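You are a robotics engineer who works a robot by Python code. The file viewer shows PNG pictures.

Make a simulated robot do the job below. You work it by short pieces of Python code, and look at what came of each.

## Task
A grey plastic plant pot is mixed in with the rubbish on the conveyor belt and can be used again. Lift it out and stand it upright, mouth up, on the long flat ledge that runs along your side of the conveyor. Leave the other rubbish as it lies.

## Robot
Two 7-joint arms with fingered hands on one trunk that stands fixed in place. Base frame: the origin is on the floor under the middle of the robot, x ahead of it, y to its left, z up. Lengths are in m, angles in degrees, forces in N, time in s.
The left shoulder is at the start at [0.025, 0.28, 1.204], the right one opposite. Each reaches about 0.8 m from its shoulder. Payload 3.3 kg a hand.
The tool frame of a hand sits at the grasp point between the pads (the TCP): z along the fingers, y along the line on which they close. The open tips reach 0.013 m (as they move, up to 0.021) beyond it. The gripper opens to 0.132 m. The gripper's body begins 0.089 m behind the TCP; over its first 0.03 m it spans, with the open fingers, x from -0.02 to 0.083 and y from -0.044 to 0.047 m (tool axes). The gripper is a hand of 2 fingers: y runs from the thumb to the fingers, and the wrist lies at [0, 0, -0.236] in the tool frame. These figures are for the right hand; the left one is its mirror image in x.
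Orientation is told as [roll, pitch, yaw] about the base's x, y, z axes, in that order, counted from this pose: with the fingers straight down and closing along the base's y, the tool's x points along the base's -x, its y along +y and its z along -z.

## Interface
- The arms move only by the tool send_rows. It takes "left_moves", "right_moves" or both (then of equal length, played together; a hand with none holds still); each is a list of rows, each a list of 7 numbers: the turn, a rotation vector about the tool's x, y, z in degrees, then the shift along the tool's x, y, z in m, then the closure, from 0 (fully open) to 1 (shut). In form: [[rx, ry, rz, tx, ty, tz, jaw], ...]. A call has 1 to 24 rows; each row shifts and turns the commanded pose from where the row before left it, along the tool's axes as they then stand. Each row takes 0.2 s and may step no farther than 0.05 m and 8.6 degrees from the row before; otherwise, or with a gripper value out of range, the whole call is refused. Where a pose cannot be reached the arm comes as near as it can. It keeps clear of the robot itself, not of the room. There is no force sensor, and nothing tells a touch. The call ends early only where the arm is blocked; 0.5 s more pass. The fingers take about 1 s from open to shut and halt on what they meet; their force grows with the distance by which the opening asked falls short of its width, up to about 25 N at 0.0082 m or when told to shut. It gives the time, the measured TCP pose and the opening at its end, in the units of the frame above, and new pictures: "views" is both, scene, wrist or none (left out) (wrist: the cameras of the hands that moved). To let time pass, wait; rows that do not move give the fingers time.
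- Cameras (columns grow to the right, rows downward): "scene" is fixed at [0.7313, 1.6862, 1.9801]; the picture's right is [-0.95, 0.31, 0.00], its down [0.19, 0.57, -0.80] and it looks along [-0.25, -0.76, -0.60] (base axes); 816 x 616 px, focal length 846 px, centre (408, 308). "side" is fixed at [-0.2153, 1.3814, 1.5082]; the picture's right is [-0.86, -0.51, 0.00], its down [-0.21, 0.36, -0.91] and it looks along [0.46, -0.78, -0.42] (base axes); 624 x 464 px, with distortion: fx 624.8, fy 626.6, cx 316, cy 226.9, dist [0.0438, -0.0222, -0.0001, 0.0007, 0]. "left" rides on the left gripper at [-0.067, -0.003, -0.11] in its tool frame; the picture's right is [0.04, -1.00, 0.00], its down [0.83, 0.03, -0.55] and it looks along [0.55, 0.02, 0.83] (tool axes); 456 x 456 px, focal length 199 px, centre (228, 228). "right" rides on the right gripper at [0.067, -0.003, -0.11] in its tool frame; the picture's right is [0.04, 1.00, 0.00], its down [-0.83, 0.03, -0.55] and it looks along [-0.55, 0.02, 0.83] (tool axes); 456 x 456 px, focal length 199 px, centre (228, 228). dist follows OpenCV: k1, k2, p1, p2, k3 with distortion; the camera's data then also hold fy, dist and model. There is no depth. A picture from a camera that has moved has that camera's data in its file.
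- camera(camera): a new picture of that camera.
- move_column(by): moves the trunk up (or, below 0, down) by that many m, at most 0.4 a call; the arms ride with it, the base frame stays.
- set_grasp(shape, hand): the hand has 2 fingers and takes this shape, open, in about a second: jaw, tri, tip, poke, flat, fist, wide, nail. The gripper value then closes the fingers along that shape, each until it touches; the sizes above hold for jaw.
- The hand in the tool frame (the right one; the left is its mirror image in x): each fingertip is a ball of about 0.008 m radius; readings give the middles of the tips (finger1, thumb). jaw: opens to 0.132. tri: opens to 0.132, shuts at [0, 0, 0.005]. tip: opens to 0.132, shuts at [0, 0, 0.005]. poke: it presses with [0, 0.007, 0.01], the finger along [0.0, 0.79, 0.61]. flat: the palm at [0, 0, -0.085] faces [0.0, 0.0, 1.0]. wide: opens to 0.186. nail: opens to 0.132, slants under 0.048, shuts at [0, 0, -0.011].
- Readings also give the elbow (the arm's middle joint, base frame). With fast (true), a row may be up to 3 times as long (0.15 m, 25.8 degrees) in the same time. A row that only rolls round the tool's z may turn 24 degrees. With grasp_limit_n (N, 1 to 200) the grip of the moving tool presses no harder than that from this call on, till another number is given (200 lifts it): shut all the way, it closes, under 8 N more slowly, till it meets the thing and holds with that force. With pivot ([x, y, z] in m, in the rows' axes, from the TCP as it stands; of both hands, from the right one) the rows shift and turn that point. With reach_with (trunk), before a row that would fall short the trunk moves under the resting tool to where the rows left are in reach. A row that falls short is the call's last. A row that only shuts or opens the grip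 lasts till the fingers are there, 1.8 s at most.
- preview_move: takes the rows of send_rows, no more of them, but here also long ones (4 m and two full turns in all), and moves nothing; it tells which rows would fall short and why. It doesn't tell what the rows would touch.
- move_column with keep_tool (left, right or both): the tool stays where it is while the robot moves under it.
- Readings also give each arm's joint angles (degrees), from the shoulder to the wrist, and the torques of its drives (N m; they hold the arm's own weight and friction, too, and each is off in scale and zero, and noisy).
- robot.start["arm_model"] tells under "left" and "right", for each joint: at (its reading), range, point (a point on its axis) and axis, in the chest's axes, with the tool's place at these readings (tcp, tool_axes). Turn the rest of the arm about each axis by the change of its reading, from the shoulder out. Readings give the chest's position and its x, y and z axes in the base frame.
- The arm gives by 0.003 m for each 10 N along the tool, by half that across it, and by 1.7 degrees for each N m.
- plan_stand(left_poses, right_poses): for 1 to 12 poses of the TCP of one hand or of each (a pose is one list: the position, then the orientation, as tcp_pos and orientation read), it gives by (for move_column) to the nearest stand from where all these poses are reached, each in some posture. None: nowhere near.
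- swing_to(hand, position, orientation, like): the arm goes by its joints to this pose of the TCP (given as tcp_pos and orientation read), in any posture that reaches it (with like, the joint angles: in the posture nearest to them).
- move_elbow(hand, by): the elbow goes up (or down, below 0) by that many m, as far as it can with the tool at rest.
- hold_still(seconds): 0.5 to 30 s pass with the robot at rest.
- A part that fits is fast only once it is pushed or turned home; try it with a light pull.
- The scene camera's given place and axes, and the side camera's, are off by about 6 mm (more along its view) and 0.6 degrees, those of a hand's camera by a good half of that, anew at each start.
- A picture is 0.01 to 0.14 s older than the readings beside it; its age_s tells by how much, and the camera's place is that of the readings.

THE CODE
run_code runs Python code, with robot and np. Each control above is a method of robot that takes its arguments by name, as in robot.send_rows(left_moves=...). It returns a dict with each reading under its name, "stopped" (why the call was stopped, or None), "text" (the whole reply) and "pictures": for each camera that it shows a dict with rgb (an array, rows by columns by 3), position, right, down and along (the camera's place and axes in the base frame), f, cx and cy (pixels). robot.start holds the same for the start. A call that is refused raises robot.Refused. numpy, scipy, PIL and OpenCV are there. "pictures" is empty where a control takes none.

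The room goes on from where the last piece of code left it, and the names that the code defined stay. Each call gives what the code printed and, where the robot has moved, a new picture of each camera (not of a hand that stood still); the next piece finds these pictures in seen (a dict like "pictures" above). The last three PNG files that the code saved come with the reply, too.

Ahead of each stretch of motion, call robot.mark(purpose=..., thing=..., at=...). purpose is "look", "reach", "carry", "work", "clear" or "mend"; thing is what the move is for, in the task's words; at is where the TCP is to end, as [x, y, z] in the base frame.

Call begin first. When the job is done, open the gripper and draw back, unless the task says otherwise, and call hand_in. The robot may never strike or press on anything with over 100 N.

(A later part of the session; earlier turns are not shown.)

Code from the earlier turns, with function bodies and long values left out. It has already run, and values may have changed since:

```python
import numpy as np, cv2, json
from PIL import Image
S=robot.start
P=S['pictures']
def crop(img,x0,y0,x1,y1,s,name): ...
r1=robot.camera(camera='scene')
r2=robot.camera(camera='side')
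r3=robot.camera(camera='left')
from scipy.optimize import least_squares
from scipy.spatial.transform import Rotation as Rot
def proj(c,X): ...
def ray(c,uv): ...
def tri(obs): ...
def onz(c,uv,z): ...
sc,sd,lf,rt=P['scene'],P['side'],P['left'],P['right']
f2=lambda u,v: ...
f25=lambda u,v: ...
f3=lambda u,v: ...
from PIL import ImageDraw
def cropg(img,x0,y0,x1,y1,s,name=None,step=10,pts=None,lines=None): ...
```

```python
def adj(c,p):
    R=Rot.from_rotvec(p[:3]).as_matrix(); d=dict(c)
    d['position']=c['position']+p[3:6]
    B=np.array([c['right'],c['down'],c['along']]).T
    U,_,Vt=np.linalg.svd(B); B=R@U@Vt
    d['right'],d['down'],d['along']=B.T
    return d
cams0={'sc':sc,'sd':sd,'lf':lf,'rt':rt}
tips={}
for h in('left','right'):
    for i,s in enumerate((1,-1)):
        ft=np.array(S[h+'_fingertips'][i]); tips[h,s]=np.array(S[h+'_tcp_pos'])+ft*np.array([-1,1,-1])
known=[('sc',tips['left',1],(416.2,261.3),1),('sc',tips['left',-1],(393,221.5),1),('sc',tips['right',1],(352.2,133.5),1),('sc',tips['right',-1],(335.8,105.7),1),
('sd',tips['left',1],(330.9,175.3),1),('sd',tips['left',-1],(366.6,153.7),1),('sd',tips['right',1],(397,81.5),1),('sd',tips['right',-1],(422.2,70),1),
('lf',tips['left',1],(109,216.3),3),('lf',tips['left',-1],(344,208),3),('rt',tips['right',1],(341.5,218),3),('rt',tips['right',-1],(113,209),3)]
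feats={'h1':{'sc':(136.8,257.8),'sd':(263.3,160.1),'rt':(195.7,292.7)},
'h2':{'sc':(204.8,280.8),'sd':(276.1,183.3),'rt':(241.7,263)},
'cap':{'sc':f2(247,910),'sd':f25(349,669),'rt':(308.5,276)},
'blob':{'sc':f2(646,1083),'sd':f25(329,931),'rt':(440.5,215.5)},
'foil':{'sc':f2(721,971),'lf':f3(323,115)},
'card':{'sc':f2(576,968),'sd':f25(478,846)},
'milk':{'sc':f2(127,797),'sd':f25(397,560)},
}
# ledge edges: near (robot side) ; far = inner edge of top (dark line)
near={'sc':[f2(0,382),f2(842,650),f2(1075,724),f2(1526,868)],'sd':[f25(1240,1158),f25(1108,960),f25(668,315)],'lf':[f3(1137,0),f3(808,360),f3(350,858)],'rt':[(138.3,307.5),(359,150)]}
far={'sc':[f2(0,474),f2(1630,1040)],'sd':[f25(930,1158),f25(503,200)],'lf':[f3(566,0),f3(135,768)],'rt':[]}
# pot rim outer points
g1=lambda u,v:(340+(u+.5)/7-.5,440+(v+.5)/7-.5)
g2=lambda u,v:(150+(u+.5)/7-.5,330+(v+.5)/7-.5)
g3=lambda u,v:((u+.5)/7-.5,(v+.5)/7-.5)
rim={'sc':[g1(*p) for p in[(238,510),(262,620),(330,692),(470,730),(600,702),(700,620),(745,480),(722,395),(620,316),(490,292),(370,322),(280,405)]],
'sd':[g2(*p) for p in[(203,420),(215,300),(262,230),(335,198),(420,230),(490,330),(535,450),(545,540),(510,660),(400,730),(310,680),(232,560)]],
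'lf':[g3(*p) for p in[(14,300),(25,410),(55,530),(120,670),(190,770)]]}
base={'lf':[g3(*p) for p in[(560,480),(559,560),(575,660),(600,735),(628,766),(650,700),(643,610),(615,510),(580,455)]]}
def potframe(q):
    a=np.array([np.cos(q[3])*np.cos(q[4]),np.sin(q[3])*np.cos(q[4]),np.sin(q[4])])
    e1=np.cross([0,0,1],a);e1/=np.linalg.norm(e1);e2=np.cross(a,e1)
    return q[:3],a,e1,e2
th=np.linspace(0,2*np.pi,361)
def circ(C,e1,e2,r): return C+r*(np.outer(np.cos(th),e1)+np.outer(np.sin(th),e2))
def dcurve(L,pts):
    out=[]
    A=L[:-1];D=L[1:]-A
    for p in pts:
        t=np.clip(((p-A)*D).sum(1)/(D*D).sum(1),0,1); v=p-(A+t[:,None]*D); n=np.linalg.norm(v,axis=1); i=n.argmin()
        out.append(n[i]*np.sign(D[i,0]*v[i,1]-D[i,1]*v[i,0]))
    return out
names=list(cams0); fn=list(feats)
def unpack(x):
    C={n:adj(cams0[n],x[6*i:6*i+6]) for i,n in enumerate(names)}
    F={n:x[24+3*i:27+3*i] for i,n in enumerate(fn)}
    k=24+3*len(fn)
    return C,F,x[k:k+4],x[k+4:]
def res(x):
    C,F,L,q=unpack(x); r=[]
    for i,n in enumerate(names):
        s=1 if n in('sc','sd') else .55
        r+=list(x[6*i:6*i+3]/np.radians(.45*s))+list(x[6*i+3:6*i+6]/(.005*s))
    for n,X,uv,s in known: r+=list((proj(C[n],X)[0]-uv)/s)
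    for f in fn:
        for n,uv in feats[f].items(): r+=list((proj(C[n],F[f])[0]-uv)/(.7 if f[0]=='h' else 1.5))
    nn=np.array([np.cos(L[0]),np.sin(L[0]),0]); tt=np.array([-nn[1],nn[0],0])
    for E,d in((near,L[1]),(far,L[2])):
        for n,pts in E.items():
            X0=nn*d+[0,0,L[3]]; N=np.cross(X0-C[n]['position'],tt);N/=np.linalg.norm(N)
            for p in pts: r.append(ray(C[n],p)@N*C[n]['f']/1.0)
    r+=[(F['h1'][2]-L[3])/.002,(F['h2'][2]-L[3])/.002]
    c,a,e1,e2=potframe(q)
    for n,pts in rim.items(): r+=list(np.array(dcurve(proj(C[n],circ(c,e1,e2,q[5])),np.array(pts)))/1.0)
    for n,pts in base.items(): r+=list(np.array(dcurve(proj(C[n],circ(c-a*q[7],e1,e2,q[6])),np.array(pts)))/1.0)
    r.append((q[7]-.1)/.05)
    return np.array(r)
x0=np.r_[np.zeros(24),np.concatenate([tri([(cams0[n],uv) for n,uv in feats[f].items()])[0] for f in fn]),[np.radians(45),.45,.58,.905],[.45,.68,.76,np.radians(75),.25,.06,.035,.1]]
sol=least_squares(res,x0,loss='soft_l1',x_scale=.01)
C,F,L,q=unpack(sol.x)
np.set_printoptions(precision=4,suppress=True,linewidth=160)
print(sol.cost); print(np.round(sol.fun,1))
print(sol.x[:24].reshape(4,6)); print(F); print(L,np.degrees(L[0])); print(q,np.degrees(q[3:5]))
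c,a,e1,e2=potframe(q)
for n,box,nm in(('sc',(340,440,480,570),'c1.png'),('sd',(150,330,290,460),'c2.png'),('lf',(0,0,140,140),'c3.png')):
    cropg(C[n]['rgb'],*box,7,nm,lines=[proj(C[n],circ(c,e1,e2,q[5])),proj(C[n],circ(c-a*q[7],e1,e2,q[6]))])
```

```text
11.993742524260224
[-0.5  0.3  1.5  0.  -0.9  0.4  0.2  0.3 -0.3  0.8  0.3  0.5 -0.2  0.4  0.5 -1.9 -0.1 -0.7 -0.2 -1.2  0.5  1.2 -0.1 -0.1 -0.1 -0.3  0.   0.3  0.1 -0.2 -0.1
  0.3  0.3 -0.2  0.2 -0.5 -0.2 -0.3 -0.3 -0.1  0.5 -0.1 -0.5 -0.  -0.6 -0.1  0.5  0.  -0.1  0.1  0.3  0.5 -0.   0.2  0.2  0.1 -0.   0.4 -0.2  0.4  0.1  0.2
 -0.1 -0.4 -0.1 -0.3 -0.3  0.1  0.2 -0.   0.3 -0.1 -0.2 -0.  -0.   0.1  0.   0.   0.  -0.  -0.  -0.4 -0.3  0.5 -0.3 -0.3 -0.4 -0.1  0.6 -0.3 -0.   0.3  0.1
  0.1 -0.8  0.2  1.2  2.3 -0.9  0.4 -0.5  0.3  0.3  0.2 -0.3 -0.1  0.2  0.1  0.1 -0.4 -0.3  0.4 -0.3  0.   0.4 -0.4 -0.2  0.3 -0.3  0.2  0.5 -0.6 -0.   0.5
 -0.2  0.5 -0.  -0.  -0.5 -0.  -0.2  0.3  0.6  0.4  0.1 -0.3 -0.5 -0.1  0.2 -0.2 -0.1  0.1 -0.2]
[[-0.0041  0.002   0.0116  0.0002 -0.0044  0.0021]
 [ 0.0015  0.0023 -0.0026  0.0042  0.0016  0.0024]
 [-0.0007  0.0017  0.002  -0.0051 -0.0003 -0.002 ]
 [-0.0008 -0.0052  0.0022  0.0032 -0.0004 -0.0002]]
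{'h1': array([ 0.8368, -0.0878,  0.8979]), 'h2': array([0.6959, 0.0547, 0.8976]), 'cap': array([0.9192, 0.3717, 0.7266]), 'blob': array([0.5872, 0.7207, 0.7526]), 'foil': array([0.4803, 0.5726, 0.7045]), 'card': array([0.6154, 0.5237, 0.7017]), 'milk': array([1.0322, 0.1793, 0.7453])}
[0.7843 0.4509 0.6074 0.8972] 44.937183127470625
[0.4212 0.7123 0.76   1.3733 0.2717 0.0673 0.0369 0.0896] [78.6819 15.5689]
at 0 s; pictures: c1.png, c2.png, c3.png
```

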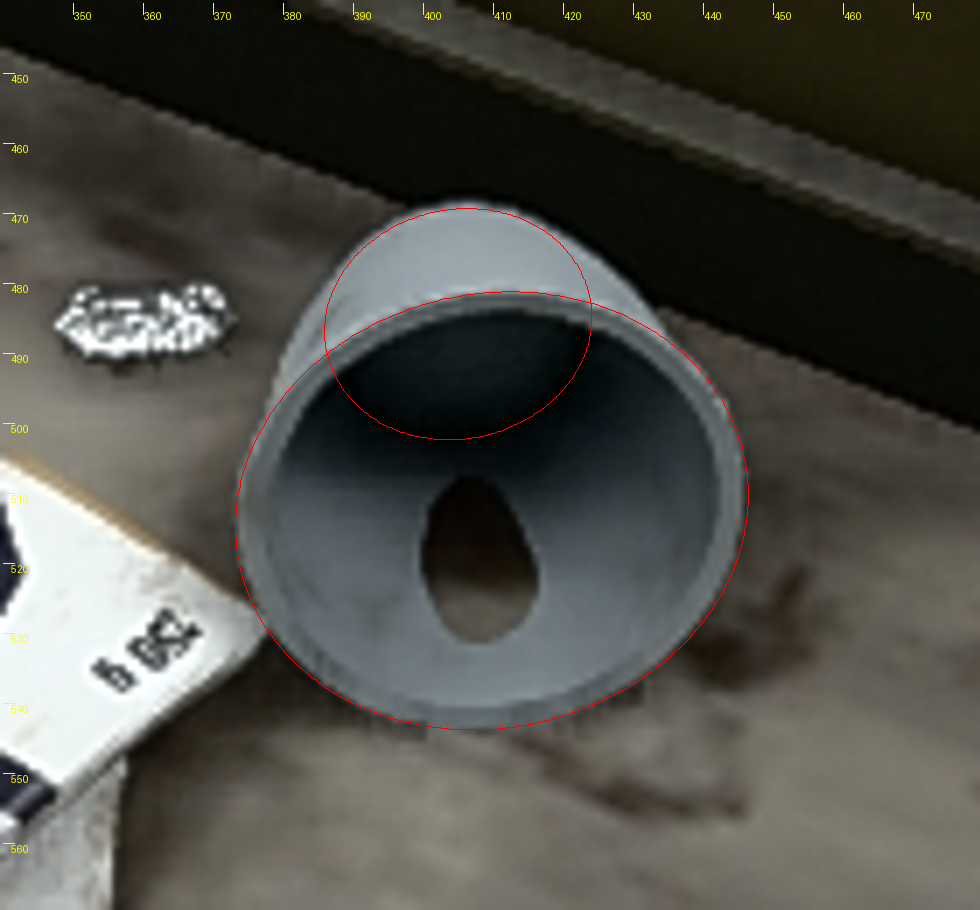

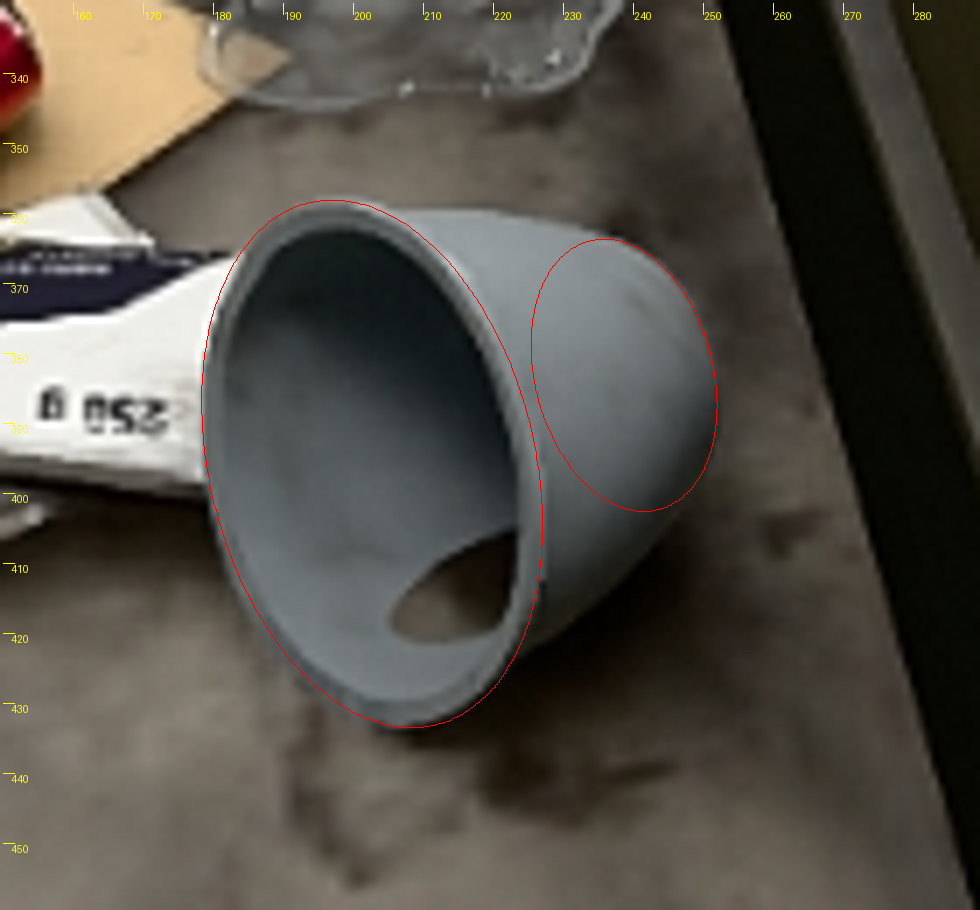

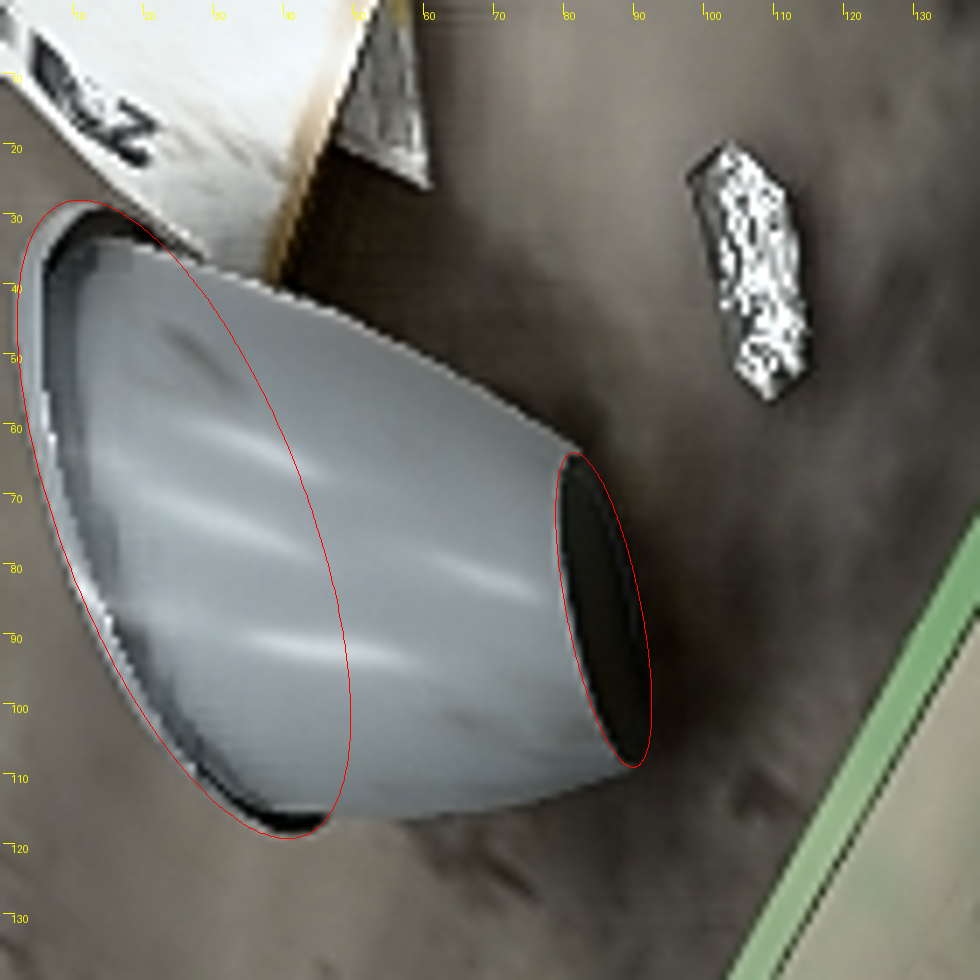

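```python
def ortho(cam,z,x0,x1,y0,y1,res=.0005):
    xs=np.arange(x0,x1,res); ys=np.arange(y1,y0,-res)
    X,Y=np.meshgrid(xs,ys); uv=proj(cam,np.c_[X.ravel(),Y.ravel(),np.full(X.size,z)]).astype(np.float32)
    im=cv2.remap(cam['rgb'],uv[:,0].reshape(X.shape),uv[:,1].reshape(X.shape),cv2.INTER_CUBIC)
    im=Image.fromarray(im); d=ImageDraw.Draw(im)
    for x in np.arange(np.ceil(x0*20)/20,x1,.05):
        d.line([((x-x0)/res,0),((x-x0)/res,im.size[1])],fill=(255,255,0)); d.text(((x-x0)/res+2,2),'%.2f'%x,fill=(255,255,0))
    for y in np.arange(np.ceil(y0*20)/20,y1,.05):
        d.line([(0,(y1-y)/res),(im.size[0],(y1-y)/res)],fill=(255,255,0)); d.text((2,(y1-y)/res+2),'%.2f'%y,fill=(255,255,0))
    return im
ims=[ortho(C[n],.72,.3,.62,.5,.85,.0006) for n in('sc','sd','lf')]
W=Image.new('RGB',(sum(i.size[0] for i in ims),ims[0].size[1]))
for k,i in enumerate(ims): W.paste(i,(k*ims[0].size[0],0))
W.save('c1.png')
print('250g',tri([(C['sc'],f2(722,1066)),(C['sd'],f25(413,972)),(C['rt'],(448.5,193))]))
for z in(.70,.71,.72,.73,.74):
    print(z,'corner sc',onz(C['sc'],(378,530),z),'edge lf',onz(C['lf'],g3(275,285),z),onz(C['lf'],g3(375,0),z),'sc top',onz(C['sc'],f2(682,1011),z))
nL=np.array([np.cos(L[0]),np.sin(L[0]),0]); tL=np.array([-nL[1],nL[0],0])
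print('skirt',onz(C['sd'],f25(720,1158),.698)@nL,onz(C['sd'],f25(485,310),.698)@nL,onz(C['sc'],f2(0,625),.698)@nL)
R0=np.diag([-1.,1,-1])
def o2R(o): return Rot.from_euler('xyz',o,degrees=True).as_matrix()@R0
def R2o(R): return Rot.from_matrix(R@R0.T).as_euler('xyz',degrees=True)
pb=c-a*q[7]
def graspR(tilt,roll):
    # tilt: hand's downward pitch once the pot stands; roll about the pot's axis
    z=-e2*np.cos(np.radians(tilt))-a*np.sin(np.radians(tilt)); y=e1; x=np.cross(y,z)
    return Rot.from_rotvec(a*np.radians(roll)).as_matrix()@np.array([x,y,z]).T
print(a,e1,e2,pb)
for tilt in(0,10,16,25):
  for roll in(0,-12):
    R=graspR(tilt,roll); p=pb+a*.05+R[:,2]*.005
    r=robot.plan_stand(left_poses=[list(p)+list(R2o(R))])
    print(tilt,roll,p,R2o(R),'wrist',p-.236*R[:,2],r['text'])
```

```text
250g (array([0.514 , 0.7112, 0.7374]), [array([0.3, 0.1]), array([-0.2, -0.2]), array([-0.2, -0. ])])
0.7 corner sc [0.4754 0.6853 0.7   ] edge lf [0.4833 0.7078 0.7   ] [0.5348 0.652  0.7   ] sc top [0.5279 0.6066 0.7   ]
0.71 corner sc [0.4774 0.6931 0.71  ] edge lf [0.4814 0.7008 0.71  ] [0.5319 0.6462 0.71  ] sc top [0.5295 0.615  0.71  ]
0.72 corner sc [0.4794 0.7009 0.72  ] edge lf [0.4794 0.6939 0.72  ] [0.529  0.6403 0.72  ] sc top [0.5311 0.6234 0.72  ]
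0.73 corner sc [0.4814 0.7086 0.73  ] edge lf [0.4775 0.687  0.73  ] [0.526  0.6344 0.73  ] sc top [0.5327 0.6317 0.73  ]
0.74 corner sc [0.4834 0.7164 0.74  ] edge lf [0.4755 0.6801 0.74  ] [0.5231 0.6286 0.74  ] sc top [0.5343 0.6401 0.74  ]
skirt 0.6726782345009226 0.6613547183025916 0.6662952755848256
[0.1891 0.9446 0.2684] [-0.9806  0.1963  0.    ] [-0.0527 -0.2632  0.9633] [0.4042 0.6277 0.7359]
0 0 [0.414  0.6762 0.7445] [  0.     -15.5689  78.6819] wrist [0.4015 0.6141 0.9719] by: -0.3
0 -12 [0.415  0.676  0.7446] [-12.     -15.5689  78.6819] wrist [0.3547 0.6249 0.967 ] by: -0.3
10 0 [0.4138 0.6754 0.7444] [-0.     -5.5689 78.6819] wrist [0.4093 0.6529 0.9793] by: -0.3
10 -12 [0.4148 0.6752 0.7445] [-11.6134  -5.7793  76.6023] wrist [0.3632 0.6635 0.9745] by: -0.3
16 0 [0.4137 0.6749 0.7444] [-0.      0.4311 78.6819] wrist [0.414  0.6766 0.9803] by: None
16 -12 [0.4147 0.6747 0.7445] [-11.5535   0.0987  75.3965] wrist [0.369  0.687  0.9757] by: -0.3
25 0 [0.4135 0.6741 0.7444] [ 0.      9.4311 78.6819] wrist [0.4211 0.712  0.9772] by: None
25 -12 [0.4145 0.6739 0.7445] [-11.6968   8.9148  73.5791] wrist [0.3787 0.7218 0.9728] by: None
at 0 s; pictures: scene, side, c1.png
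```

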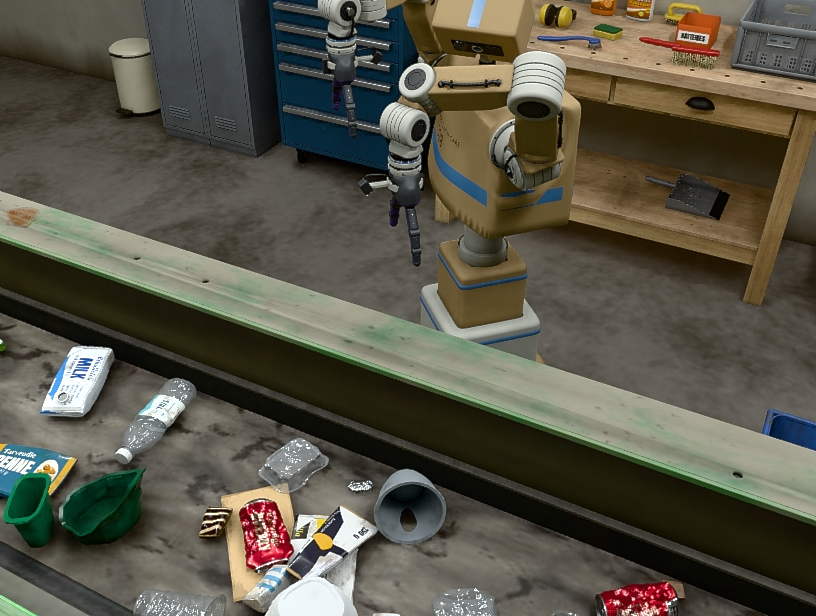

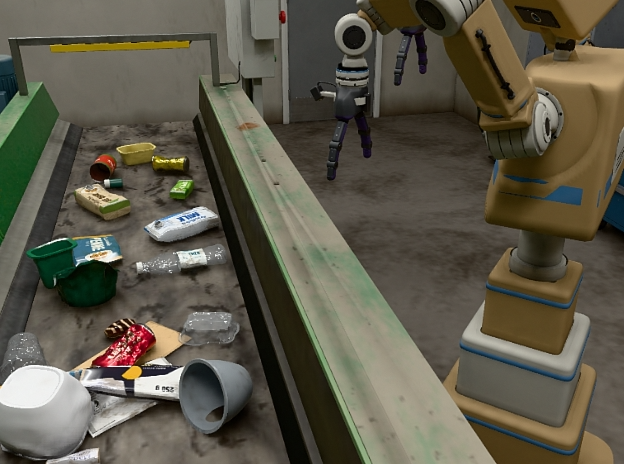

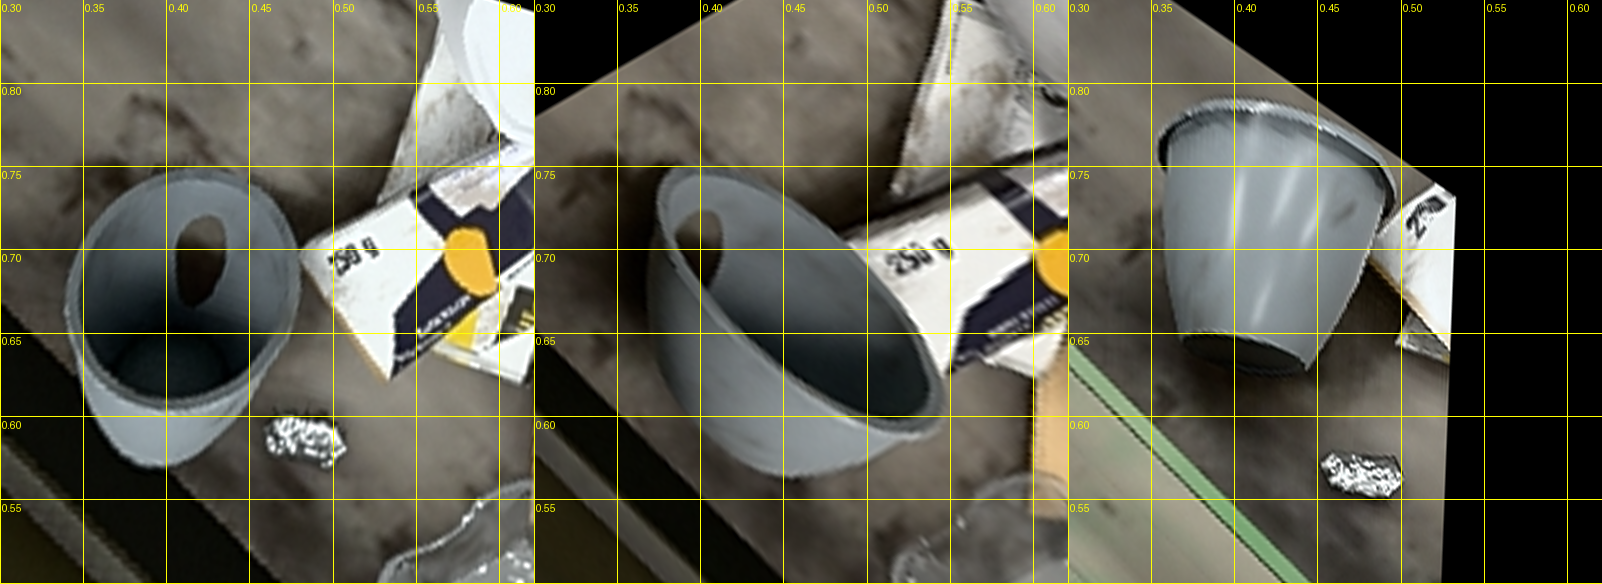

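```python
AM=S['arm_model']['left']
q0=np.array(AM['at']); PT=np.array(AM['point']); AX=np.array(AM['axis']); AX/=np.linalg.norm(AX,axis=1)[:,None]
RG=np.array(AM['range']); TC=np.array(AM['tcp']); TA=np.array(AM['tool_axes']).T
CH=np.array(S['chest position']); CA=np.array(S['chest axes']).T
def fk(qd,dz=0,ch=None,ca=None):
    ch=CH+[0,0,dz] if ch is None else ch; ca=CA if ca is None else ca
    R=np.eye(3);t=np.zeros(3);pts=[]
    for i in range(7):
        pts.append(R@PT[i]+t)
        Ri=Rot.from_rotvec(AX[i]*np.radians(qd[i]-q0[i])).as_matrix()
        t=t+R@(PT[i]-Ri@PT[i]);R=R@Ri
    return ch+ca@(R@TC+t),ca@R@TA,ch+np.array(pts)@ca.T
p_,R_,pts=fk(q0);print(p_,R2o(R_));print(pts)
print([np.linalg.norm(pts[i+1]-pts[i]) for i in range(6)],np.linalg.norm(pts[3]-pts[1]),np.linalg.norm(pts[5]-pts[3]),np.linalg.norm(pts[5]-p_))
for e in(2,10,20,30,45,60,90,120,144):
    qq=q0.copy();qq[3]=e; best=[]
    for j5 in(-84,-40,0,40,84):
        qq[4]=j5; best.append(np.linalg.norm(fk(qq)[2][5]-fk(qq)[2][1]))
    print(e,np.round(best,3))
def ik(p,R,qs,dz,w=.002):
    def r(x):
        pp,RR,_=fk(x,dz)
        return np.r_[(pp-p)*100,Rot.from_matrix(RR@R.T).as_rotvec()*30,(x-qs)*w]
    s=least_squares(r,np.clip(qs,RG[:,0]+2.1,RG[:,1]-2.1),bounds=(RG[:,0]+2,RG[:,1]-2))
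    return s.x,np.linalg.norm(s.fun[:3])/100,np.degrees(np.linalg.norm(s.fun[3:6])/30)
R=graspR(0,-12); p=pb+a*.05+R[:,2]*.005
Rs=o2R(S['left_orientation']); ps=np.array(S['left_tcp_pos'])
row=list(np.degrees(Rot.from_matrix(Rs.T@R).as_rotvec()))+list(Rs.T@(p-ps))+[0]
print(robot.preview_move(left_moves=[row]))
```

```text
[0.3151 0.3479 1.1173] [ 0.052  -0.109   0.0337]
[[0.0248 0.2143 1.2045]
 [0.0247 0.2803 1.2045]
 [0.043  0.3316 1.2728]
 [0.1112 0.4392 1.4344]
 [0.2695 0.3214 1.4015]
 [0.3147 0.3476 1.3537]
 [0.3148 0.3477 1.2987]]
[np.float64(0.06600026565126925), np.float64(0.08741442565727753), np.float64(0.20574460618895185), np.float64(0.200107828066858), np.float64(0.07076099905615667), np.float64(0.055023139198801606)] 0.29257545322323264 0.23734281318071668 0.2364031796605794
2 [0.503 0.546 0.561 0.546 0.503]
10 [0.505 0.548 0.563 0.548 0.505]
20 [0.504 0.547 0.561 0.547 0.504]
30 [0.5   0.542 0.556 0.542 0.5  ]
45 [0.487 0.526 0.539 0.526 0.487]
60 [0.466 0.501 0.513 0.501 0.466]
90 [0.402 0.428 0.436 0.428 0.402]
120 [0.315 0.326 0.33  0.326 0.315]
144 [0.234 0.23  0.228 0.229 0.234]
{'stopped': None, 'text': 'left hand would fall short: row 1 (row 1: joint 1 at its end (1 is at the shoulder); short by 0.077 m and 12.0 degrees; another posture of the arm reaches the last pose; with reach_with the robot looks for a place from which the rows are in reach)\nleft fingertips at the last pose, as now bent (base frame): [[0.345, 0.693, 0.726], [0.486, 0.656, 0.756]]', 'left hand would fall short': 'row 1 (row 1: joint 1 at its end (1 is at the shoulder); short by 0.077 m and 12.0 degrees; another posture of the arm reaches the last pose; with reach_with the robot looks for a place from which the rows are in reach)', 'left fingertips at the last pose, as now bent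 (base frame)': [[0.345, 0.693, 0.726], [0.486, 0.656, 0.756]], 'pictures': {}}
at 0 s; pictures: scene, side
```

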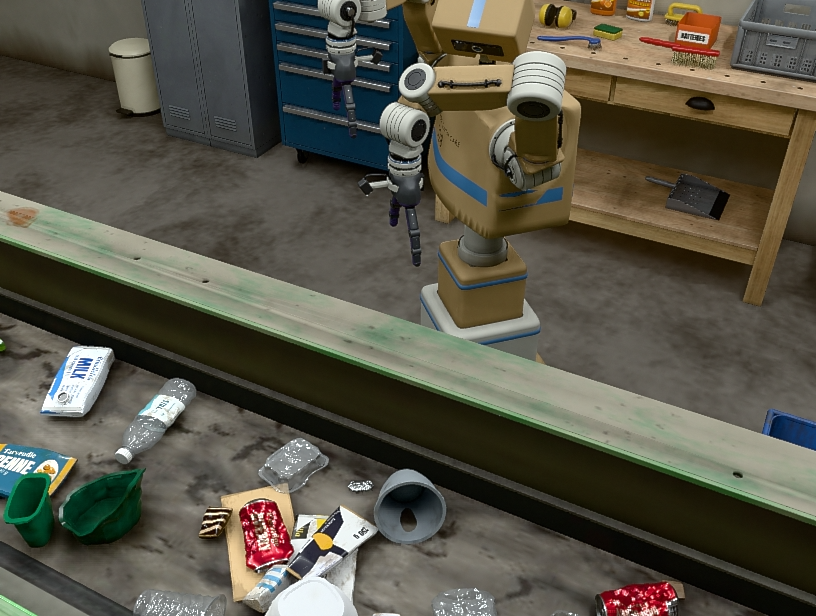

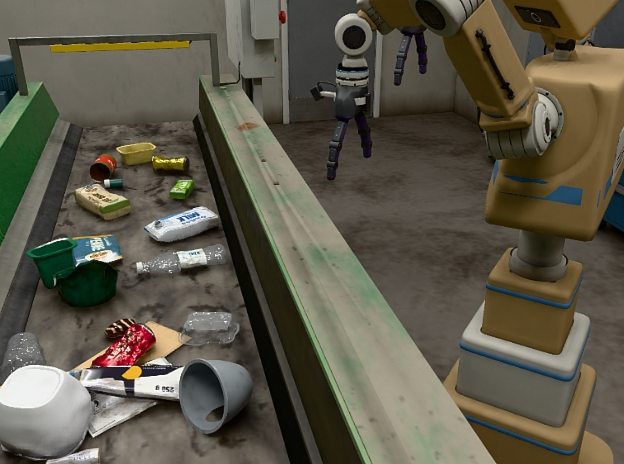

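```python
import time
def rotm(ax,t):
    K=np.array([[0,-ax[2],ax[1]],[ax[2],0,-ax[0]],[-ax[1],ax[0],0]]); return np.eye(3)+np.sin(t)*K+(1-np.cos(t))*K@K
def fkJ(qd,dz=0):
    ch=CH+[0,0,dz]; R=CA.copy();t=ch.copy();pts=[];axs=[]
    for i in range(7):
        pts.append(R@PT[i]+t);axs.append(R@AX[i])
        Ri=rotm(AX[i],np.radians(qd[i]-q0[i])); t=t+R@(PT[i]-Ri@PT[i]);R=R@Ri
    p=R@TC+t;pts=np.array(pts);axs=np.array(axs)
    return p,R@TA,pts,np.r_[np.cross(axs,p-pts).T,axs.T*.3]
def ik2(p,R,qs,dz,n=60,mg=2):
    x=np.array(qs,float)
    for it in range(n):
        pp,RR,pts,J=fkJ(x,dz); e=np.r_[p-pp,Rot.from_matrix(R@RR.T).as_rotvec()*.3]
        if np.linalg.norm(e)<2e-4: break
        free=np.ones(7,bool)
        for _ in range(3):
            Jf=J*free; d=np.degrees(Jf.T@np.linalg.solve(Jf@Jf.T+1e-4*np.eye(6),e))
            bad=((x<=RG[:,0]+mg)&(d<0))|((x>=RG[:,1]-mg)&(d>0))
            if not bad.any(): break
            free&=~bad
        d*=min(1,15/max(np.abs(d).max(),1e-9)); x=np.clip(x+d,RG[:,0]+mg,RG[:,1]-mg)
    return x,np.linalg.norm(e)
def margin(x): return np.minimum(x-RG[:,0],RG[:,1]-x).min()
def ledge_clear(pts):
    # distance of the arm's centre line to the ledge block
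    X=np.concatenate([np.linspace(pts[i],pts[i+1],8) for i in range(1,6)])
    d=X@nL; return np.hypot(np.maximum(np.maximum(L[1]-d,d-L[2]-.01),0),np.maximum(X[:,2]-L[3],0)).min()
rng=np.random.default_rng(0)
def sols(p,R,dz,N=40):
    out=[]
    for k in range(N):
        x,e=ik2(p,R,rng.uniform(RG[:,0],RG[:,1]),dz)
        if e<1e-3 and all(np.abs(x-o).max()>15 for o in out): out.append(x)
    return sorted(out,key=lambda x:x[0])
for tilt,roll,dz in((0,-12,0),(0,-12,-.1),(0,-12,-.2),(8,-12,-.15)):
    R=graspR(tilt,roll); p=pb+a*.05+R[:,2]*.005
    print('---',tilt,roll,dz)
    for x in sols(p,R,dz):
        pts=fkJ(x,dz)[2]; print(np.round(x),'m %.0f clear %.3f'%(margin(x),ledge_clear(pts)),'elbow',np.round(pts[3],2))
```

```text
--- 0 -12 0
[ 30.  31.  37.  48. -17. -68. 138.] m 34 clear 0.073 elbow [0.16 0.44 1.  ]
[ 30.  39.  25.  41. -37. -60. 164.] m 8 clear 0.090 elbow [0.15 0.47 1.03]
[  37.   49.   -5.   32.  -50.  -41. -170.] m 2 clear 0.094 elbow [0.16 0.5  1.06]
[  44.   52.  -26.   29.  -52.  -28. -157.] m 15 clear 0.094 elbow [0.17 0.5  1.08]
[ 45.  22.  52.  42.  36. -61.  76.] m 40 clear 0.092 elbow [0.22 0.41 1.03]
[  50.   54.  -48.   29.  -52.  -17. -145.] m 27 clear 0.094 elbow [0.18 0.5  1.1 ]
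[ 60.  26.  79.  31.  51. -35.  42.] m 29 clear 0.094 elbow [0.24 0.43 1.08]
[ 75.  32. 128.  37.  45.   2.  -2.] m 19 clear 0.094 elbow [0.25 0.45 1.12]
[ 81.  35. 145.  43.  35.  10. -19.] m 2 clear 0.094 elbow [0.25 0.46 1.14]
[  81.   55. -141.   46.  -23.   15.  -87.] m 6 clear 0.094 elbow [0.2  0.51 1.15]
--- 0 -12 -0.1
[-64. 131.  -8.  68.  -8.  19. -67.] m 2 clear 0.094 elbow [0.21 0.5  1.16]
[ 35.  35.  43.  59. -50. -85. 165.] m 7 clear 0.030 elbow [0.17 0.46 0.93]
[ 39.  27.  33.  63.  39. -88.  86.] m 27 clear 0.023 elbow [0.2  0.43 0.92]
[  45.   59.  -13.   46.  -73.  -41. -145.] m 11 clear 0.094 elbow [0.15 0.53 1.01]
[ 48.  26.  35.  54.  62. -80.  61.] m 22 clear 0.048 elbow [0.23 0.42 0.95]
[ 56.  24.  44.  48.  71. -68.  45.] m 13 clear 0.075 elbow [0.25 0.42 0.97]
[ 68.  23.  67.  46.  74. -44.  26.] m 10 clear 0.094 elbow [0.27 0.42 1.01]
[ 79.  23.  89.  50.  69. -22.  10.] m 15 clear 0.094 elbow [0.28 0.42 1.05]
[ 89.  25. 109.  56.  59.  -4.  -5.] m 25 clear 0.094 elbow [0.28 0.43 1.09]
[  90.   68. -110.   57.  -55.    0. -110.] m 29 clear 0.094 elbow [0.16 0.54 1.09]
[ 103.   66. -135.   61.  -46.    7. -100.] m 12 clear 0.094 elbow [0.16 0.54 1.11]
--- 0 -12 -0.2
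[ -64.  111.   56.   61.  -68.    2. -110.] m 2 clear 0.094 elbow [0.15 0.54 1.04]
[-49. 145. -35.  75.  11.  26. -52.] m 2 clear 0.094 elbow [0.22 0.46 1.13]
[-43. 126.   1.  72. -36.  22. -85.] m 21 clear 0.094 elbow [0.16 0.52 1.11]
[  41.   36.   23.   72.   33. -106.   97.] m 9 clear 0.000 elbow [0.19 0.46 0.85]
[  43.   31.   41.   75.  -16. -106.  131.] m 9 clear 0.000 elbow [0.2  0.45 0.84]
[  47.   32.   49.   70.  -45. -107.  152.] m 8 clear 0.000 elbow [0.21 0.45 0.85]
[  53.   40.    3.   54.   81. -108.   57.] m 3 clear 0.000 elbow [0.22 0.47 0.89]
[  86.   70.  -71.   53.  -82.  -18. -123.] m 2 clear 0.094 elbow [0.15 0.54 1.  ]
[96. 23. 89. 57. 76. -8. -2.] m 8 clear 0.094 elbow [0.28 0.42 1.03]
[115.  25. 118.  69.  49.  16. -25.] m 29 clear 0.094 elbow [0.26 0.43 1.09]
[ 119.   68. -128.   62.  -67.    4. -109.] m 17 clear 0.094 elbow [0.15 0.54 1.05]
[ 126.   66. -144.   65.  -60.    9. -103.] m 3 clear 0.094 elbow [0.15 0.54 1.06]
[130.  35. 144.  75.  13.  26. -51.] m 3 clear 0.094 elbow [0.22 0.46 1.13]
--- 8 -12 -0.15
[-64. 139. -34.  58.  28.  34. -42.] m 2 clear 0.116 elbow [0.22 0.48 1.12]
[-64. 121.  24.  54. -44.  30. -98.] m 2 clear 0.116 elbow [0.18 0.52 1.1 ]
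[-59. 135. -22.  61.   8.  36. -57.] m 7 clear 0.116 elbow [0.21 0.49 1.13]
[  44.   33.   41.   61.   -6. -101.  121.] m 14 clear 0.000 elbow [0.2  0.45 0.9 ]
[  45.   34.   33.   60.   22. -101.   99.] m 14 clear 0.004 elbow [0.2  0.45 0.9 ]
[  47.   36.   48.   55.  -41. -100.  149.] m 15 clear 0.013 elbow [0.2  0.47 0.91]
[ 50.  35.  25.  52.  47. -99.  79.] m 16 clear 0.021 elbow [0.22 0.46 0.92]
[ 50.  42.  45.  43. -63. -94. 170.] m 2 clear 0.039 elbow [0.19 0.49 0.94]
[  58.   53.   17.   27.  -76.  -72. -170.] m 2 clear 0.087 elbow [0.18 0.52 0.99]
[  83.   58.  -64.   20.  -79.  -14. -147.] m 5 clear 0.116 elbow [0.2  0.51 1.04]
[  88.   60.  -84.   28.  -76.    0. -137.] m 8 clear 0.116 elbow [0.19 0.52 1.05]
[91. 39. 95. 24. 77. -6. 14.] m 7 clear 0.116 elbow [0.24 0.48 1.05]
[ 98.  37. 114.  38.  68.  14.  -4.] m 16 clear 0.116 elbow [0.24 0.48 1.07]
[ 105.   62. -129.   45.  -60.   21. -114.] m 18 clear 0.116 elbow [0.18 0.53 1.07]
[ 112.   61. -144.   50.  -51.   27. -106.] m 3 clear 0.116 elbow [0.18 0.53 1.09]
[116.  41. 145.  58.  29.  34. -41.] m 2 clear 0.116 elbow [0.23 0.48 1.12]
at 0 s; pictures: none, as the robot has not moved
```

```python
def placeR(yaw,tilt):
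    y_=np.radians(yaw);t=np.radians(tilt)
    z=np.array([np.cos(y_)*np.cos(t),np.sin(y_)*np.cos(t),-np.sin(t)]); y=np.array([-np.sin(y_),np.cos(y_),0])
    return np.array([np.cross(y,z),y,z]).T
dm=(L[1]+L[2])/2
print(placeR(0,0),R2o(placeR(30,5)))
for dz in(0,-.15):
  for s,yaw in((-.15,0),(-.1,20),(0,20),(0,45),(.2,45),(.35,70),(.45,90),(.55,80),(.55,100)):
    p=nL*dm+tL*s+[0,0,L[3]+.05]; R=placeR(yaw,5)
    print('--- dz',dz,'s',s,'yaw',yaw,np.round(p,2),'wrist',np.round(p-.236*R[:,2],2))
    ss=sols(p,R,dz,24)
    ss=sorted(ss,key=lambda x:-margin(x))[:5]
    for x in ss:
        pts=fkJ(x,dz)[2]; print('   ',np.round(x),'m %.0f clear %.3f'%(margin(x),ledge_clear(pts)),'elbow',np.round(pts[3],2))
```

```text
[[-0. -0.  1.]
 [ 0.  1.  0.]
 [-1.  0. -0.]] [ -0. -85.  30.]
--- dz 0 s -0.15 yaw 0 [0.48 0.27 0.95] wrist [0.25 0.27 0.97]
    [  7.  37. -53. 120.  54. -28. 104.] m 24 clear 0.082 elbow [0.06 0.44 0.96]
    [ -8.  20. -24. 121.  28. -24.  96.] m 23 clear 0.082 elbow [0.   0.37 0.93]
    [ 35.  44. -95. 117.  81. -35. 111.] m 3 clear 0.082 elbow [0.15 0.46 1.01]
    [-11. -21.  17. 121. -21. -23.  80.] m 2 clear 0.082 elbow [-0.01  0.19  0.93]
    [  81.   31. -126.  118.  -77. -113.  -70.] m 2 clear 0.082 elbow [0.28 0.41 1.14]
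--- dz 0 s -0.1 yaw 20 [0.45 0.3  0.95] wrist [0.22 0.22 0.97]
    [-12.   0. -25. 123.  47. -15.  72.] m 21 clear 0.108 elbow [-0.02  0.27  0.92]
    [ -2.  16. -45. 121.  71. -20.  77.] m 13 clear 0.108 elbow [0.03 0.34 0.92]
    [-18. -21.  -4. 124.  18. -12.  65.] m 2 clear 0.108 elbow [-0.04  0.17  0.94]
--- dz 0 s 0 yaw 20 [0.37 0.37 0.95] wrist [0.15 0.29 0.97]
    [-26.  22. -26. 134.  55. -15.  85.] m 10 clear 0.108 elbow [-0.08  0.38  0.95]
    [-11.  38. -52. 134.  81. -17.  86.] m 3 clear 0.108 elbow [-0.01  0.44  0.96]
    [-30. -21.  16. 134.  -4. -14.  82.] m 2 clear 0.108 elbow [-0.09  0.18  0.95]
--- dz 0 s 0 yaw 45 [0.37 0.37 0.95] wrist [0.21 0.21 0.97]
    [-12.  -6. -30. 123.  72.  -2.  64.] m 12 clear 0.122 elbow [-0.02  0.24  0.92]
    [-18. -20. -15. 124.  50.   2.  60.] m 3 clear 0.122 elbow [-0.04  0.17  0.94]
--- dz 0 s 0.2 yaw 45 [0.23 0.52 0.95] wrist [0.07 0.35 0.97]
    [-49.   5.   2. 139.  47.  -7.  94.] m 5 clear 0.122 elbow [-0.18  0.31  1.  ]
    [-43. -21.  27. 139.  11.  -8.  95.] m 2 clear 0.122 elbow [-0.15  0.19  0.99]
--- dz 0 s 0.35 yaw 70 [0.13 0.62 0.95] wrist [0.05 0.4  0.97]
    [-42. -10.  27. 135.  43. -14.  97.] m 9 clear 0.108 elbow [-0.16  0.24  0.98]
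    [-35. -20.  40. 135.  26. -14.  96.] m 3 clear 0.108 elbow [-0.12  0.2   0.97]
    [ 39. -17. 145. 135. -73. -16.  92.] m 2 clear 0.108 elbow [0.18 0.21 0.97]
--- dz 0 s 0.45 yaw 90 [0.06 0.69 0.95] wrist [0.06 0.46 0.97]
    [-14. -18.  60. 128.  30. -20.  87.] m 5 clear 0.082 elbow [-0.04  0.21  0.93]
    [ 50.  -2. 145. 127. -57. -23.  72.] m 2 clear 0.082 elbow [0.23 0.28 0.99]
--- dz 0 s 0.55 yaw 80 [-0.01  0.76  0.95] wrist [-0.05  0.53  0.97]
    [  8.  -0. 124. 112. -47. -22. 100.] m 23 clear 0.096 elbow [0.04 0.3  0.91]
    [-32.  -7.  76. 114.   3. -16. 121.] m 16 clear 0.096 elbow [-0.13  0.27  0.96]
    [-51.   1.  54. 113.  27. -17. 131.] m 15 clear 0.096 elbow [-0.19  0.31  1.01]
    [-20.  -8.  91. 114. -12. -16. 114.] m 15 clear 0.096 elbow [-0.08  0.27  0.93]
    [  -1.   96.  -94.  112.  -43. -106.  -42.] m 9 clear 0.096 elbow [0.02 0.57 1.21]
--- dz 0 s 0.55 yaw 100 [-0.01  0.76  0.95] wrist [0.03 0.53 0.97]
    [-17.  -3.  65. 115.  37. -25.  94.] m 20 clear 0.070 elbow [-0.06  0.29  0.92]
    [  3.  -8.  87. 116.  14. -22.  84.] m 15 clear 0.070 elbow [0.03 0.27 0.91]
    [  18.  100. -111.  115.   31. -102. -115.] m 13 clear 0.070 elbow [0.01 0.57 1.23]
    [ 115.   80.  133.  113.   66. -105. -130.] m 10 clear 0.071 elbow [0.06 0.57 1.2 ]
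    [  89.  117. -140.  114.  -49. -103.  -81.] m 7 clear 0.070 elbow [-0.09  0.55  1.19]
--- dz -0.15 s -0.15 yaw 0 [0.48 0.27 0.95] wrist [0.25 0.27 0.97]
    [  4.  -2.  -7. 142.  15. -59.  76.] m 2 clear 0.082 elbow [0.07 0.27 0.77]
    [ -58.  142.   38.  142.  -34.  -92. -107.] m 2 clear 0.082 elbow [0.24 0.44 1.16]
    [  5. -21.  12. 142. -18. -59.  83.] m 2 clear 0.082 elbow [0.07 0.18 0.78]
    [  8.  10. -20. 142.  35. -59.  73.] m 2 clear 0.082 elbow [0.08 0.32 0.77]
    [ 124.   35. -145.  142.  -31.  -92. -107.] m 2 clear 0.082 elbow [0.24 0.44 1.17]
--- dz -0.15 s -0.1 yaw 20 [0.45 0.3  0.95] wrist [0.22 0.22 0.97]
--- dz -0.15 s 0 yaw 20 [0.37 0.37 0.95] wrist [0.15 0.29 0.97]
--- dz -0.15 s 0 yaw 45 [0.37 0.37 0.95] wrist [0.21 0.21 0.97]
--- dz -0.15 s 0.2 yaw 45 [0.23 0.52 0.95] wrist [0.07 0.35 0.97]
--- dz -0.15 s 0.35 yaw 70 [0.13 0.62 0.95] wrist [0.05 0.4  0.97]
--- dz -0.15 s 0.45 yaw 90 [0.06 0.69 0.95] wrist [0.06 0.46 0.97]
--- dz -0.15 s 0.55 yaw 80 [-0.01  0.76  0.95] wrist [-0.05  0.53  0.97]
    [ -18.  123.  -87.  132.  -54. -102.  -21.] m 12 clear 0.096 elbow [0.07 0.54 1.18]
    [  68.   44.  106.  132.   46. -102.  -35.] m 12 clear 0.073 elbow [0.2  0.5  0.97]
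    [ 146.   56.   97.  132.  -39. -101.  -22.] m 12 clear 0.096 elbow [0.11 0.54 1.17]
    [-30.   6. 106. 132. -38. -41. 146.] m 12 clear 0.096 elbow [-0.13  0.34  0.81]
    [-64.   5.  78. 133.   4. -41. 152.] m 2 clear 0.096 elbow [-0.23  0.33  0.93]
--- dz -0.15 s 0.55 yaw 100 [-0.01  0.76  0.95] wrist [0.03 0.53 0.97]
    [ 92.  38. 132. 135. -72. -56.  46.] m 9 clear 0.057 elbow [0.24 0.48 1.04]
    [-16.  16.  66. 135.  62. -56.  62.] m 9 clear 0.064 elbow [-0.05  0.38  0.79]
    [ 79.  29. 127. 135. -55. -56.  48.] m 9 clear 0.052 elbow [0.26 0.44 0.98]
    [  19.  133. -106.  135.   34.  -90. -130.] m 9 clear 0.070 elbow [-0.04  0.51  1.22]
    [ 58.  18. 116. 135. -29. -55.  51.] m 9 clear 0.001 elbow [0.24 0.4  0.9 ]
at 0 s; pictures: none, as the robot has not moved
```

```python
def swingstat(qa,qb,dz=0,verbose=False):
    pa=fkJ(qa,dz)[0];pb_=fkJ(qb,dz)[0];dev=0;zmin=9;cl=9;ln=0;pp=pa;rot=0;Rp=fkJ(qa,dz)[1]
    for t in np.linspace(0,1,21):
        p,R,pts,_=fkJ(qa+(qb-qa)*t,dz); u=np.clip((p-pa)@(pb_-pa)/((pb_-pa)@(pb_-pa)),0,1)
        dev=max(dev,np.linalg.norm(p-pa-u*(pb_-pa)));zmin=min(zmin,p[2]);cl=min(cl,ledge_clear(pts));ln+=np.linalg.norm(p-pp);pp=p
        rot+=Rot.from_matrix(R@Rp.T).magnitude();Rp=R
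        if verbose: print(round(t,2),np.round(p,3),'z',np.round(R[:,2],2),'elbow',np.round(pts[3],2))
    return 'dev %.2f zmin %.2f clear %.2f len %.2f rot %.0f'%(dev,zmin,cl,ln,np.degrees(rot))
Rg=graspR(3,-12); pg=pb+a*.05+Rg[:,2]*.005
for up in(.2,.26):
    pp=pg-Rg[:,2]*up*.5+np.array([0,0,up*.5])
    print('pre',pp)
    for x in sols(pp,Rg,0,80):
        print('   ',np.round(x),'m %.0f'%margin(x),swingstat(q0,x))
```

```text
pre [0.3904 0.6591 0.9401]
    [ -64.  105.   62.   69.  -73.   -1. -110.] m 2 dev 0.11 zmin 0.94 clear 0.23 len 0.46 rot 84
    [-46. 145. -38.  82.  13.  25. -54.] m 2 dev 0.07 zmin 0.94 clear 0.23 len 0.40 rot 81
    [-40. 113.  19.  75. -56.  12. -98.] m 26 dev 0.08 zmin 0.94 clear 0.23 len 0.41 rot 81
    [-37. 133. -19.  81. -17.  25. -73.] m 14 dev 0.06 zmin 0.94 clear 0.23 len 0.39 rot 80
    [  36.   36.   25.   79.   35. -113.   96.] m 2 dev 0.48 zmin 0.94 clear 0.13 len 1.34 rot 424
    [  37.   31.   37.   82.    8. -111.  113.] m 4 dev 0.46 zmin 0.94 clear 0.13 len 1.26 rot 428
    [  45.   27.   53.   79.  -37. -113.  142.] m 2 dev 0.43 zmin 0.94 clear 0.14 len 1.17 rot 434
    [  91.   75.  -80.   65.  -82.  -11. -116.] m 2 dev 0.13 zmin 0.94 clear 0.22 len 0.51 rot 100
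    [ 101.   76.  -95.   66.  -79.   -7. -114.] m 5 dev 0.13 zmin 0.93 clear 0.21 len 0.52 rot 102
    [104.  21. 100.  70.  71.   2. -16.] m 13 dev 0.77 zmin 0.92 clear 0.19 len 2.41 rot 360
    [ 117.   74. -120.   69.  -73.   -0. -109.] m 11 dev 0.12 zmin 0.91 clear 0.19 len 0.54 rot 108
    [123.  27. 125.  78.  40.  19. -37.] m 22 dev 0.76 zmin 0.88 clear 0.15 len 2.45 rot 349
    [131.  32. 137.  81.  22.  24. -48.] m 10 dev 0.76 zmin 0.86 clear 0.12 len 2.46 rot 347
    [ 132.   71. -145.   72.  -64.    7. -103.] m 2 dev 0.11 zmin 0.89 clear 0.17 len 0.58 rot 116
pre [0.383  0.6541 0.9987]
    [ -45.  108.   50.   70.  -81.    2. -109.] m 3 dev 0.10 zmin 1.00 clear 0.28 len 0.40 rot 82
    [ -36.  110.   33.   73.  -74.    8. -105.] m 10 dev 0.08 zmin 1.00 clear 0.28 len 0.39 rot 81
    [-32. 145. -35.  86.  -0.  31. -62.] m 2 dev 0.06 zmin 1.00 clear 0.28 len 0.37 rot 80
    [-28. 116.  16.  76. -64.  15. -99.] m 20 dev 0.07 zmin 1.00 clear 0.28 len 0.37 rot 80
    [-26. 136. -22.  84. -23.  29. -75.] m 11 dev 0.05 zmin 1.00 clear 0.28 len 0.36 rot 80
    [-24. 128.  -9.  82. -41.  26. -85.] m 19 dev 0.05 zmin 1.00 clear 0.28 len 0.36 rot 79
    [108.  20.  89.  70.  81.   2. -15.] m 3 dev 0.75 zmin 0.97 clear 0.24 len 2.34 rot 359
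    [ 133.   73. -127.   70.  -82.    1. -109.] m 2 dev 0.10 zmin 0.95 clear 0.22 len 0.54 rot 112
    [137.  26. 128.  84.  29.  28. -45.] m 19 dev 0.74 zmin 0.90 clear 0.16 len 2.38 rot 345
    [ 143.   70. -145.   73.  -75.    8. -106.] m 2 dev 0.10 zmin 0.93 clear 0.20 len 0.57 rot 118
    [146.  33. 142.  86.   5.  31. -59.] m 5 dev 0.74 zmin 0.88 clear 0.13 len 2.39 rot 345
at 0 s; pictures: none, as the robot has not moved
```

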